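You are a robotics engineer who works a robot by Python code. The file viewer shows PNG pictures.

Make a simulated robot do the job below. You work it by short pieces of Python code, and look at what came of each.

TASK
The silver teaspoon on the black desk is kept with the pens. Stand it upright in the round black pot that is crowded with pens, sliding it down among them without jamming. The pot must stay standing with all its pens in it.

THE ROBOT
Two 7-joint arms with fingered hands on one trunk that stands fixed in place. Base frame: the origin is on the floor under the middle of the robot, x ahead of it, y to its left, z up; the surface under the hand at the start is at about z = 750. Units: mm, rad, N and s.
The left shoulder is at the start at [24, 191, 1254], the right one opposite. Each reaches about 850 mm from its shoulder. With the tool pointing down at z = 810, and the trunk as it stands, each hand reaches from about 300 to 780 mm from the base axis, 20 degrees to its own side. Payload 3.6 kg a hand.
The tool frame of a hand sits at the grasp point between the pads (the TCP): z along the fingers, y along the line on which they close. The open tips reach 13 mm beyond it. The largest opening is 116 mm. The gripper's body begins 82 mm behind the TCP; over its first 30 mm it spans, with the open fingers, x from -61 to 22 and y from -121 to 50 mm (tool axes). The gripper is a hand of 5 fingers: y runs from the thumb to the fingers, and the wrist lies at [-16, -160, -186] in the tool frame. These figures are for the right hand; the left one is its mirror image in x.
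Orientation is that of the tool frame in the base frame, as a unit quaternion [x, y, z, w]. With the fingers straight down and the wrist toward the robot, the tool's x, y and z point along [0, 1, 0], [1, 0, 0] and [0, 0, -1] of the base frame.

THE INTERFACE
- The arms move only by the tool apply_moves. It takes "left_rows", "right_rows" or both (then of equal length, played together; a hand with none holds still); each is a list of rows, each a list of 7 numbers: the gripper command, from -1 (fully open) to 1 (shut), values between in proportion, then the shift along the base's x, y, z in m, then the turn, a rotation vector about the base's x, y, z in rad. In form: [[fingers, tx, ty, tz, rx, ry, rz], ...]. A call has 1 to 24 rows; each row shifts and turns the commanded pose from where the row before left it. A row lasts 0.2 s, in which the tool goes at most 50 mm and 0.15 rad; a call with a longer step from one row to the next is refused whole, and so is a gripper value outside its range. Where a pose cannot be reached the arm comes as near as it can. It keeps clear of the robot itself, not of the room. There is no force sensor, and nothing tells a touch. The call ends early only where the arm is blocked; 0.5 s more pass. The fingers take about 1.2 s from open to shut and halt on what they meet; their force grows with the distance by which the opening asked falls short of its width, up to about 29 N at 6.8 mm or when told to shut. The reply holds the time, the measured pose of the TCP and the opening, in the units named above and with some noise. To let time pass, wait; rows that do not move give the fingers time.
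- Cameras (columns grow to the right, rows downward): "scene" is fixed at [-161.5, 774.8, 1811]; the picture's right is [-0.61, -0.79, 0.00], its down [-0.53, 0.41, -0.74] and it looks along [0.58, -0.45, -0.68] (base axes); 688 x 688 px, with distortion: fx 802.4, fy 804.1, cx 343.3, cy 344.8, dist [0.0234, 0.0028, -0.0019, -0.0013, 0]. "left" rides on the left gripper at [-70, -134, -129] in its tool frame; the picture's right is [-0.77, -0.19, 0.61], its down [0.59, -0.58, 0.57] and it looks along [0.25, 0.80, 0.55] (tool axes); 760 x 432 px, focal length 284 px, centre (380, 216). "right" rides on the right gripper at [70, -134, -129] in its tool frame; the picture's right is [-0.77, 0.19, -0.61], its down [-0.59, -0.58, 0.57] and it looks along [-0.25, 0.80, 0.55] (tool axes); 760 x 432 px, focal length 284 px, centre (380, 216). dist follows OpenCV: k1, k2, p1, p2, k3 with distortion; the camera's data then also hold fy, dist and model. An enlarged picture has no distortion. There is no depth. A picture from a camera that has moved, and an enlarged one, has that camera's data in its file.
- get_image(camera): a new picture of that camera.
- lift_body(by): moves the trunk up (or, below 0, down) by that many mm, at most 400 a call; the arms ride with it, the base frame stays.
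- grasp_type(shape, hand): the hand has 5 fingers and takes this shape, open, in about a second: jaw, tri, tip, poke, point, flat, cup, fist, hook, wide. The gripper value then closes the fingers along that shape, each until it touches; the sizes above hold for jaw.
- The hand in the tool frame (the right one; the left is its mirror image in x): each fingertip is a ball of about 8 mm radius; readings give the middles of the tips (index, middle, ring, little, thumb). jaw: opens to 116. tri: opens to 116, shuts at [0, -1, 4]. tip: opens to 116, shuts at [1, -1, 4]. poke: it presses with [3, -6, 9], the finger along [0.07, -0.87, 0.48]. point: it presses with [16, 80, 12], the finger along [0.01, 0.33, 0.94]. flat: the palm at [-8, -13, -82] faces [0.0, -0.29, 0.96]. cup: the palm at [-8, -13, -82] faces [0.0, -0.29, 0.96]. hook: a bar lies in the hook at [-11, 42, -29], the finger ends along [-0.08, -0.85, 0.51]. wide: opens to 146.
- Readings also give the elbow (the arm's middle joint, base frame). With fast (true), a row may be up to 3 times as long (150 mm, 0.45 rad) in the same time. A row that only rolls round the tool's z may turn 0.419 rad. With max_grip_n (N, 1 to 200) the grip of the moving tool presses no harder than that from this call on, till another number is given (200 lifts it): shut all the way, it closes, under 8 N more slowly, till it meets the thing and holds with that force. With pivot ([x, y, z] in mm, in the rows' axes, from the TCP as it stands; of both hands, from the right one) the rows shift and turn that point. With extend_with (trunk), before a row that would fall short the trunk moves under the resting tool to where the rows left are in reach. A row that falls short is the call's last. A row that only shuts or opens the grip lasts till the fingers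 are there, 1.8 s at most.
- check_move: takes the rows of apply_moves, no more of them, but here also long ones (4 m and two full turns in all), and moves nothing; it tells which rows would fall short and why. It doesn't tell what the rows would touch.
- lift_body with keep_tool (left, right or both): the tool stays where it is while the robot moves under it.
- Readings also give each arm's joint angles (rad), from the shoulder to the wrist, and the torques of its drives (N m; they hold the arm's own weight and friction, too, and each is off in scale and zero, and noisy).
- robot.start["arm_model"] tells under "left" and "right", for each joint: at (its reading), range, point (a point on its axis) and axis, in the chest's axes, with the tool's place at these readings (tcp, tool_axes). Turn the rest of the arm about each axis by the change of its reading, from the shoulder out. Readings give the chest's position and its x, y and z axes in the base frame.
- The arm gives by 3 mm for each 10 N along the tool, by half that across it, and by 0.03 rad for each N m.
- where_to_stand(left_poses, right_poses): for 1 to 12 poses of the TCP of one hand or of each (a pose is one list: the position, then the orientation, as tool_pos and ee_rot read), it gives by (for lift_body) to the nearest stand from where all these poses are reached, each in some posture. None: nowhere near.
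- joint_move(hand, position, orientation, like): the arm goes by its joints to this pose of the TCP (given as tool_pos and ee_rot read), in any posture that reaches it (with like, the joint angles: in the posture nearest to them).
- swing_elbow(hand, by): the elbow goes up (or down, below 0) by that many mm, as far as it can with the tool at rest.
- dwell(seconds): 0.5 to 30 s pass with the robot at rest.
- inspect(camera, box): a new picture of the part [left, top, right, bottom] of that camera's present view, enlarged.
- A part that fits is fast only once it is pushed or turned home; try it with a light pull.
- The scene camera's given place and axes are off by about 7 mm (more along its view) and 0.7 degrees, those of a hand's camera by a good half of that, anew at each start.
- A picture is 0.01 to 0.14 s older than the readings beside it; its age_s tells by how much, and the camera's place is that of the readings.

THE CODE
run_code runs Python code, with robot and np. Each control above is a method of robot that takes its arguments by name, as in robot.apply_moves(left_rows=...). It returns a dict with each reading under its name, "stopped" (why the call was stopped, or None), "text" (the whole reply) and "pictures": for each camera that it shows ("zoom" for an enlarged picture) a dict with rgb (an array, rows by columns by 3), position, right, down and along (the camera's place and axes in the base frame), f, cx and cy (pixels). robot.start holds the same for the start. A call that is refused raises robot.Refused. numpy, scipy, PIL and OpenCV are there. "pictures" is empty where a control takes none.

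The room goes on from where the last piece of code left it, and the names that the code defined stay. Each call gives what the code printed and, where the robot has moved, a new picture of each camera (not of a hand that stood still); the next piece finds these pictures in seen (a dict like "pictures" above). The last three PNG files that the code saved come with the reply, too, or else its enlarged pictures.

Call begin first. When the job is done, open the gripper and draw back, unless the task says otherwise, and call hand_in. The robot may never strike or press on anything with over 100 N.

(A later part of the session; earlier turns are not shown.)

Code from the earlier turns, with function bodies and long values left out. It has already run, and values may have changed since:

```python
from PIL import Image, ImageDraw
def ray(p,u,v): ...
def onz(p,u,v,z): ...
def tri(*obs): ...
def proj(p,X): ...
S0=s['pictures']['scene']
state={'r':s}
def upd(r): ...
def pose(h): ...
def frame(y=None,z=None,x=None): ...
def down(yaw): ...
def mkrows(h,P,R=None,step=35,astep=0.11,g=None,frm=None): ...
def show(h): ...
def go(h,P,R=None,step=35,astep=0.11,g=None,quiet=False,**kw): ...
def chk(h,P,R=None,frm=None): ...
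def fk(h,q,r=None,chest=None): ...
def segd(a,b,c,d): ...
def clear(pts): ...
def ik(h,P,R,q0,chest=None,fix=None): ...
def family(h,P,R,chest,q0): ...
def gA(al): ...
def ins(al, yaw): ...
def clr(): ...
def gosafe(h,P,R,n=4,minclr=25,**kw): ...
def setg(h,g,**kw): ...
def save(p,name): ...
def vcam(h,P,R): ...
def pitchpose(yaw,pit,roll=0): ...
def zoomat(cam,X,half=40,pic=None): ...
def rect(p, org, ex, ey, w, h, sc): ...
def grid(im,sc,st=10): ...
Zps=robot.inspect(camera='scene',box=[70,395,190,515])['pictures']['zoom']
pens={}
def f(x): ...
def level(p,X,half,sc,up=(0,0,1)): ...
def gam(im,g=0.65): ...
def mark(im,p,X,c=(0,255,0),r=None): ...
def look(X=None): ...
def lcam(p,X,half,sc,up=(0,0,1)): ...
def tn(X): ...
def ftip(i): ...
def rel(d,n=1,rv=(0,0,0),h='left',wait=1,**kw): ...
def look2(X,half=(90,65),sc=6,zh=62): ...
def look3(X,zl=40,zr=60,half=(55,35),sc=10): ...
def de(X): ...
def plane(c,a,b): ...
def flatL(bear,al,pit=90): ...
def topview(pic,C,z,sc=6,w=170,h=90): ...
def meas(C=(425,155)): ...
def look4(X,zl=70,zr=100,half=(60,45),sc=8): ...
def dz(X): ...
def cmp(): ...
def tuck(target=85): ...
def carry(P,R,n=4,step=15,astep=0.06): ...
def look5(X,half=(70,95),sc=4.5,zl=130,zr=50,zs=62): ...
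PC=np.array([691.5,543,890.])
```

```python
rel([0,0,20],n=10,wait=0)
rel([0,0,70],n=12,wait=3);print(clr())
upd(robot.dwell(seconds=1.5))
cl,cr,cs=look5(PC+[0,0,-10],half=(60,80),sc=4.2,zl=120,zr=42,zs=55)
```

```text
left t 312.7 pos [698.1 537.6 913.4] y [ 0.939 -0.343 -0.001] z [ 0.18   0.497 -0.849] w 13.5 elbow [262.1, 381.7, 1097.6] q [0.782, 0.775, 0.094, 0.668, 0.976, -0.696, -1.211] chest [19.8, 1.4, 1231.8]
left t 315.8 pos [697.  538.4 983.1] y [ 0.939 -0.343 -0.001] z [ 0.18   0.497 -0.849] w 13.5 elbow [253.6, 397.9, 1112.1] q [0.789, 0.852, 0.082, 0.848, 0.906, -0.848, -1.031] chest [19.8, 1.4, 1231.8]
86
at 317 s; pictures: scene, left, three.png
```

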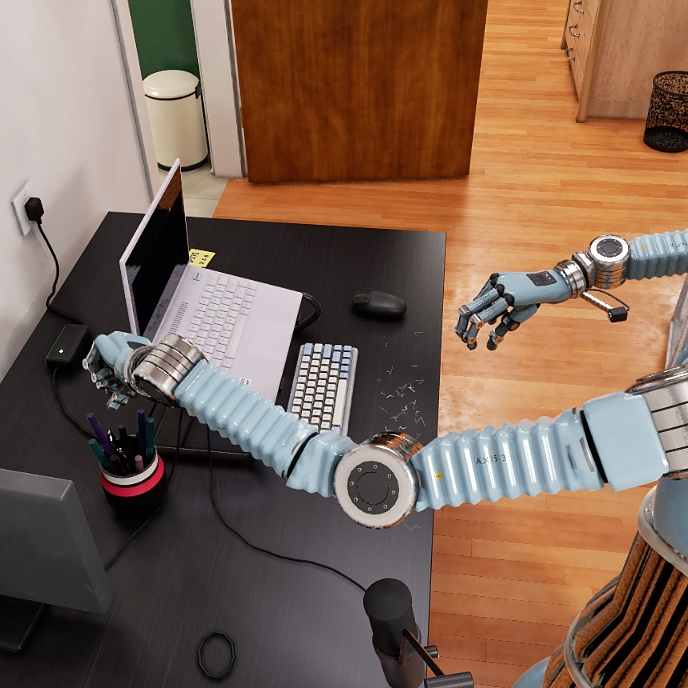

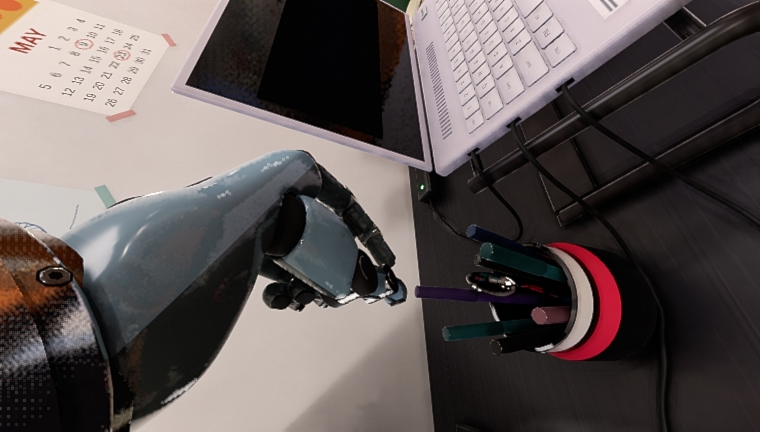

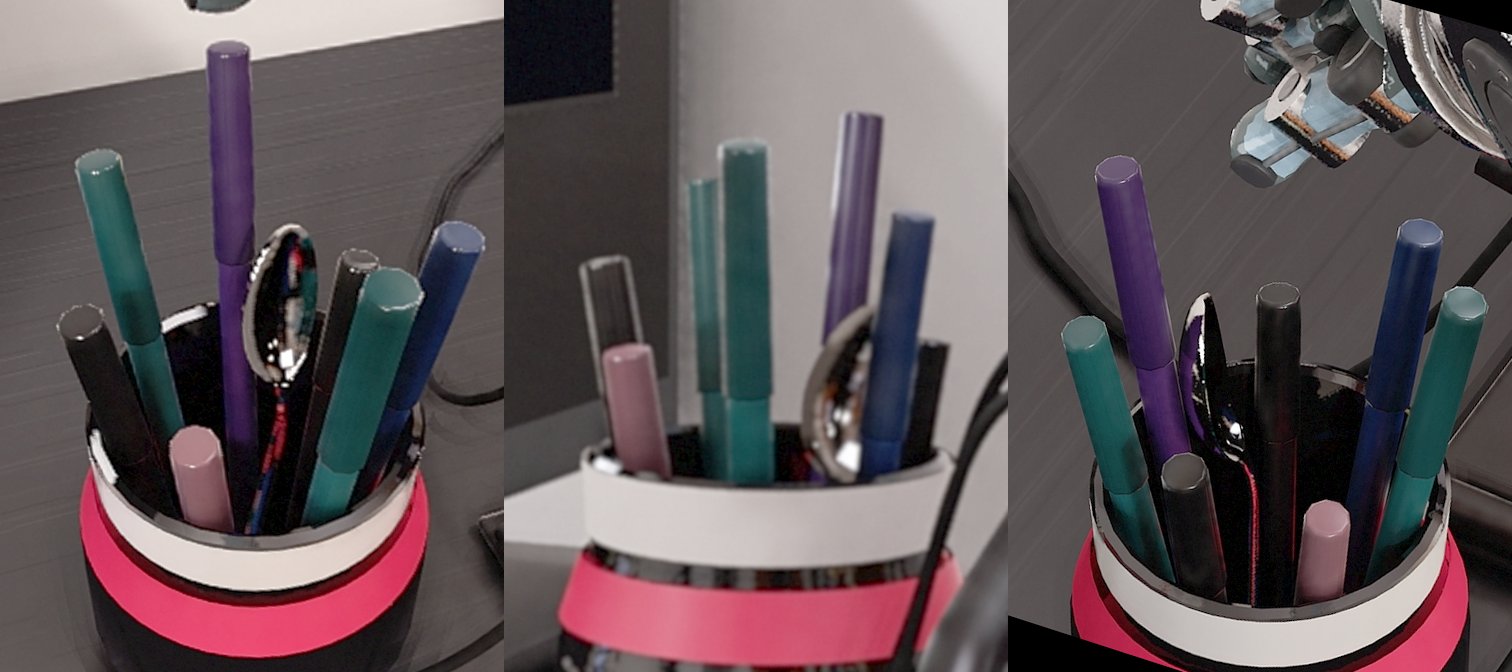

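```python
obsL={'teal1':(390,290),'pink':(195,443),'black1':(81,323),'teal2':(98,161),'blue':(459,237),'black2':(359,261)}
obsS={'teal1':(1465,302),'pink':(1326,518),'black1':(1185,471),'teal2':(1085,333),'blue':(1420,235),'black2':(1278,296)}
obsR={'teal1':(744,147),'pink':(628,350),'black1':(605,262),'teal2':(703,182),'blue':(913,216),'black2':(933,343)}
off={}
for k,c,o,x0 in (('l',cl,obsL,0),('s',cs,obsS,1008),('r',cr,obsR,504)):
    e=np.array([np.array(o[n])-[x0,0]-proj(c,pens[n][0]) for n in o]);off[k]=e.mean(0)+[x0,0];print(k,e.mean(0),e.std(0))
tipX,res=tri((cl,*(np.array([293,224])-off['l'])),(cs,*(np.array([1207,292])-off['s'])),(cr,*(np.array([874,303])-off['r'])));print('tip',tipX,res)
nkX,res=tri((cl,*(np.array([282,385])-off['l'])),(cs,*(np.array([1245,460])-off['s'])));print('neck',nkX,res)
o1,n1=plane(cl,np.array([280,410])-off['l'],np.array([252,530])-off['l']);o2,n2=plane(cs,np.array([1253,485])-off['s'],np.array([1255,600])-off['s'])
hd=np.cross(n1,n2);hd/=np.linalg.norm(hd);hd*=-np.sign(hd[2]);print('handle dir',hd)
tailX=nkX+hd*95;ax=tipX-tailX;print('tail est',tailX,np.linalg.norm(ax),'tilt',np.degrees(np.arccos(ax[2]/np.linalg.norm(ax))))
```

```text
l [ 9.604 -4.582] [1.559 1.944]
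s [16.346 68.414] [1.926 1.517]
r [14.443 -1.183] [6.485 5.821]
tip [725.171 551.005 885.536] [0.5, 1.3, 1.7]
neck [710.218 545.882 841.941] [0.0, 0.0]
handle dir [-0.28   0.063 -0.958]
tail est [683.6   551.855 750.942] 140.8700805381802 tilt 17.167241809410942
at 317 s; pictures: none, as the robot has not moved
```

```python
rel([-25,-5,30],n=4,wait=0)
r=upd(robot.lift_body(by=130));print(r['stopped']);show('left');print(clr())
carry([570,380,1130],ins(75,0),n=5,step=25,astep=0.08)
setg('left',-1,max_grip_n=200);setg('right',-1,max_grip_n=200)
upd(robot.dwell(seconds=4));show('left');show('right');print(clr())
Zend=robot.inspect(camera='scene',box=[70,395,190,515])['pictures']['zoom']
Image.fromarray(gam(np.hstack([Zps['rgb'],Zend['rgb']]),0.7)).save('pot_before_after.png')
Send=robot.get_image(camera='scene')['pictures']['scene']
Image.fromarray(np.hstack([np.asarray(S0['rgb']),np.asarray(Send['rgb'])]).astype(np.uint8)).save('scene_before_after.png')
```

```text
left t 318.6 pos [ 673.   533.2 1012.1] y [ 0.94 -0.34 -0.  ] z [ 0.18   0.497 -0.849] w 13.5 elbow [225.9, 415.7, 1106.9] q [0.688, 0.904, 0.112, 1.073, 0.885, -0.949, -0.897] chest [19.8, 1.5, 1231.8]
None
left t 320.8 pos [ 673.2  533.5 1140.4] y [ 0.939 -0.343 -0.002] z [ 0.179  0.496 -0.85 ] w 13.5 elbow [226.0, 415.1, 1246.9] q [0.719, 0.909, 0.014, 0.974, 0.927, -0.901, -0.913] chest [5.1, 0.3, 1360.0]
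148
1 [ 651.9  503.5 1142. ] elbow [202.6, 420.6, 1229.7] clr 119 tips 31.5
2 [ 632.6  472.8 1136.1] elbow [188.2, 418.5, 1211.7] clr 101 tips 31.5
3 [ 609.8  440.5 1133.2] elbow [178.2, 412.6, 1195.0] clr 86 tips 31.5
4 [ 593.1  411.  1133.4] elbow [169.7, 410.0, 1183.1] clr 82 tips 31.5
5 [ 570.   378.7 1129.9] elbow [165.3, 401.6, 1169.0] clr 75 tips 31.5
left t 325.0 pos [ 570.   378.7 1129.9] y [1.    0.002 0.005] z [ 0.004  0.259 -0.966] w 13.5 elbow [165.3, 401.6, 1169.0] q [0.396, 0.766, 0.061, 1.85, 0.471, -1.388, 0.099] chest [4.7, 0.2, 1360.1]
left t 335.8 pos [ 569.9  378.3 1130.1] y [1. 0. 0.] z [ 0.     0.255 -0.967] w 106.8 elbow [165.3, 401.6, 1169.0] q [0.398, 0.766, 0.063, 1.848, 0.476, -1.391, 0.101] chest [4.6, 0.2, 1360.1]
right t 335.8 pos [ 470.8   -1.9 1078.4] y [0.269 0.838 0.475] z [ 0.145  0.452 -0.88 ] w 116.0 elbow [224.9, -422.2, 1259.7] q [0.796, 1.033, -1.157, 1.763, -0.309, 0.354, 1.389] chest [4.6, 0.2, 1360.1]
75
at 337 s; pictures: scene, right, left, pot_before_after.png, scene_before_after.png
```

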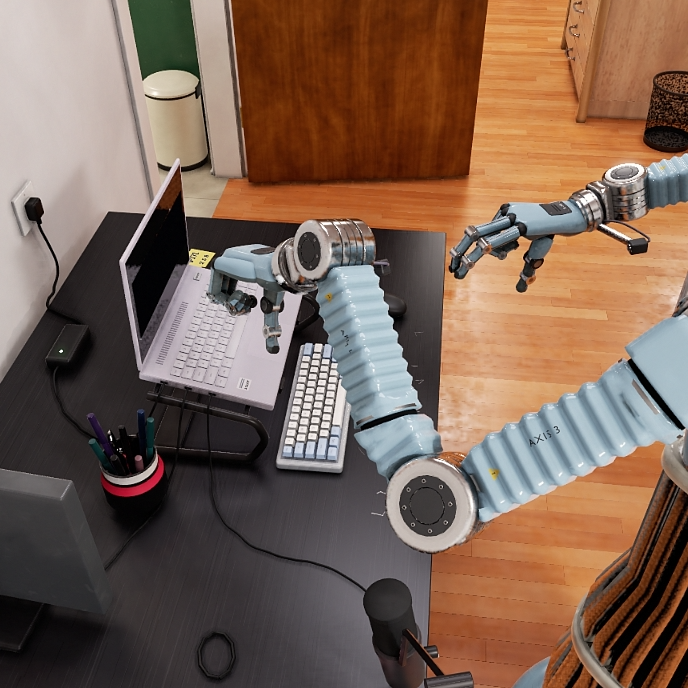

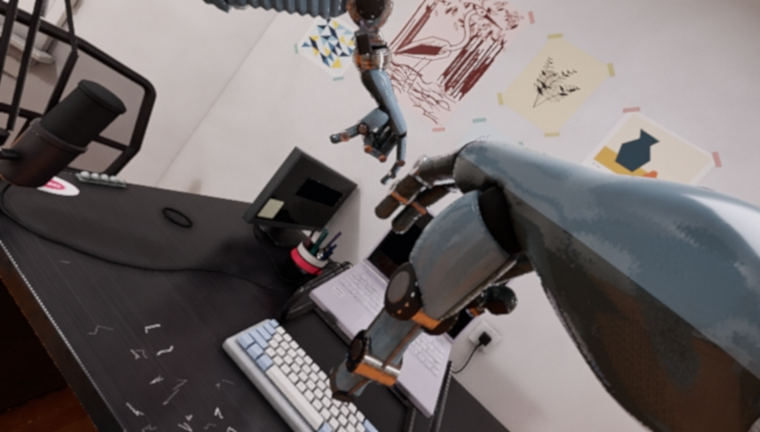

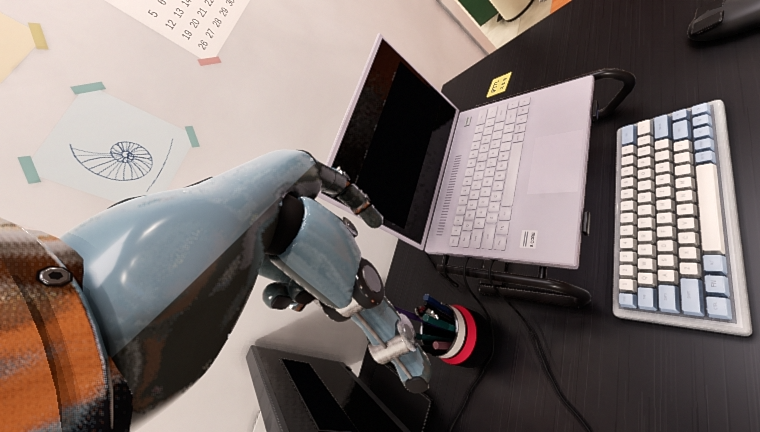

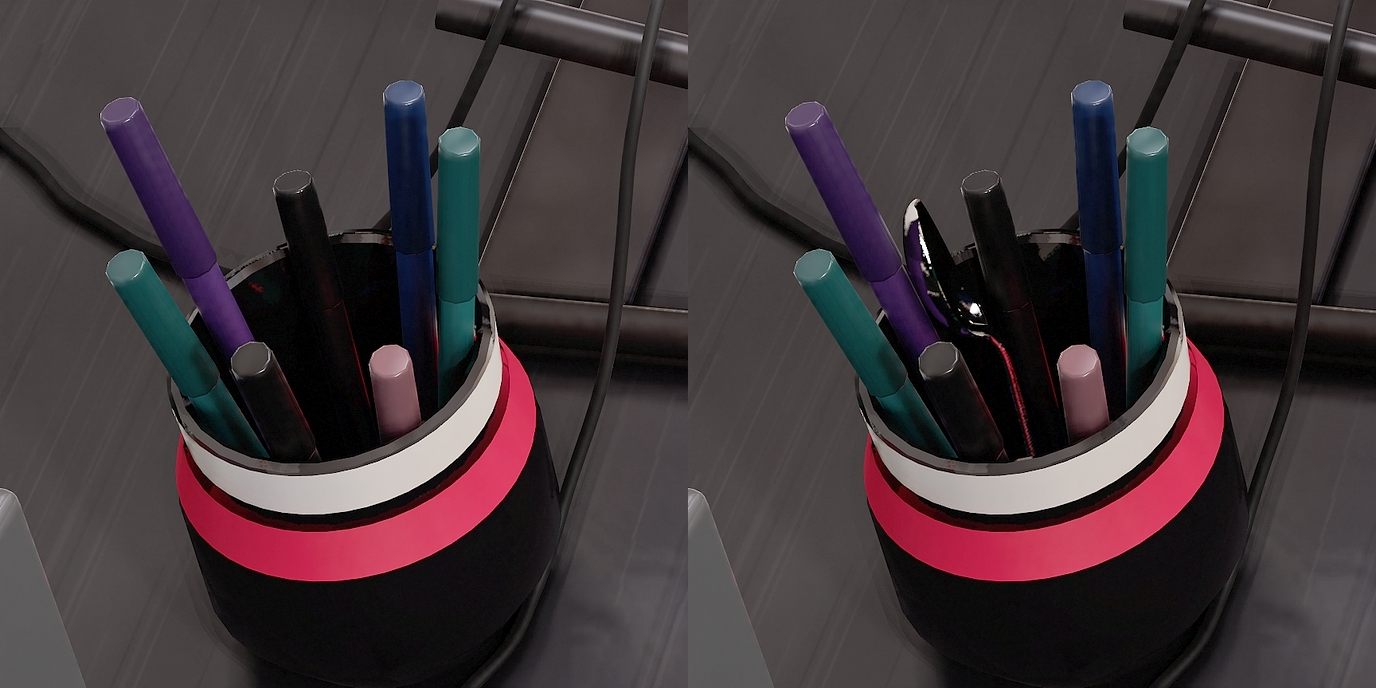

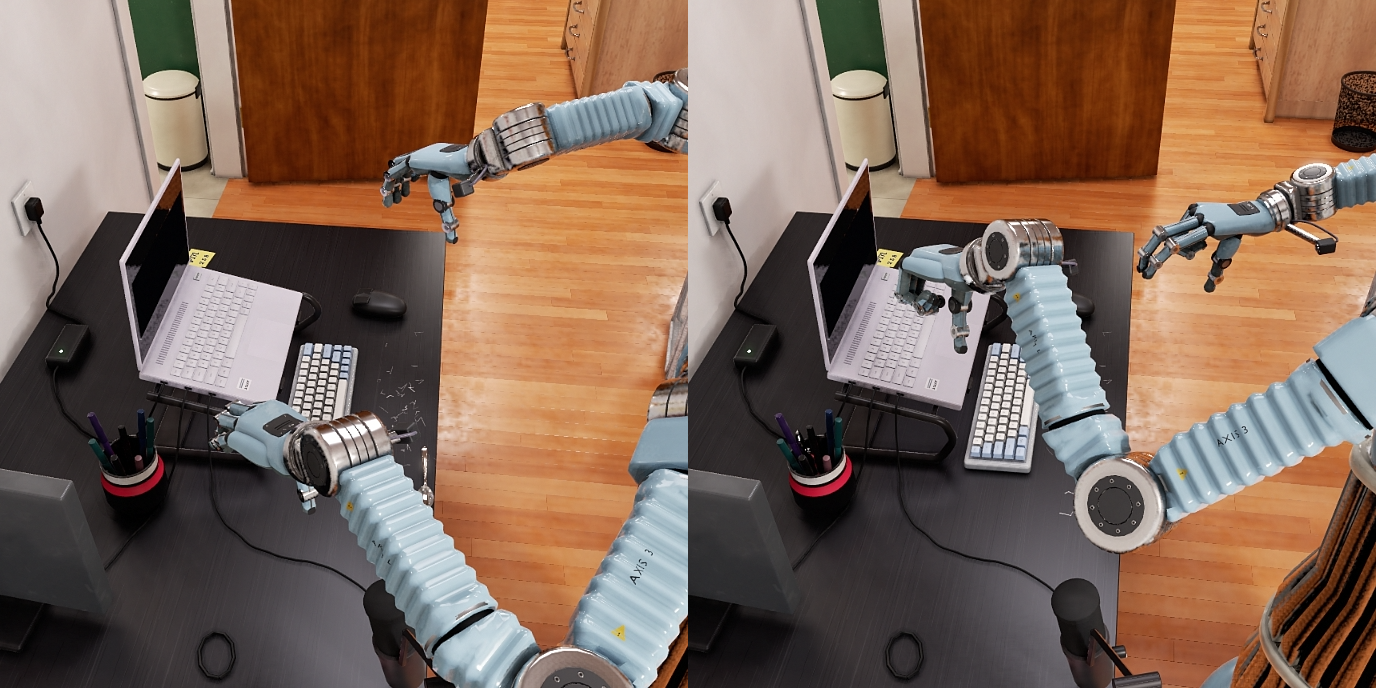

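Request:
hand_in()

```text
Handed in.
```

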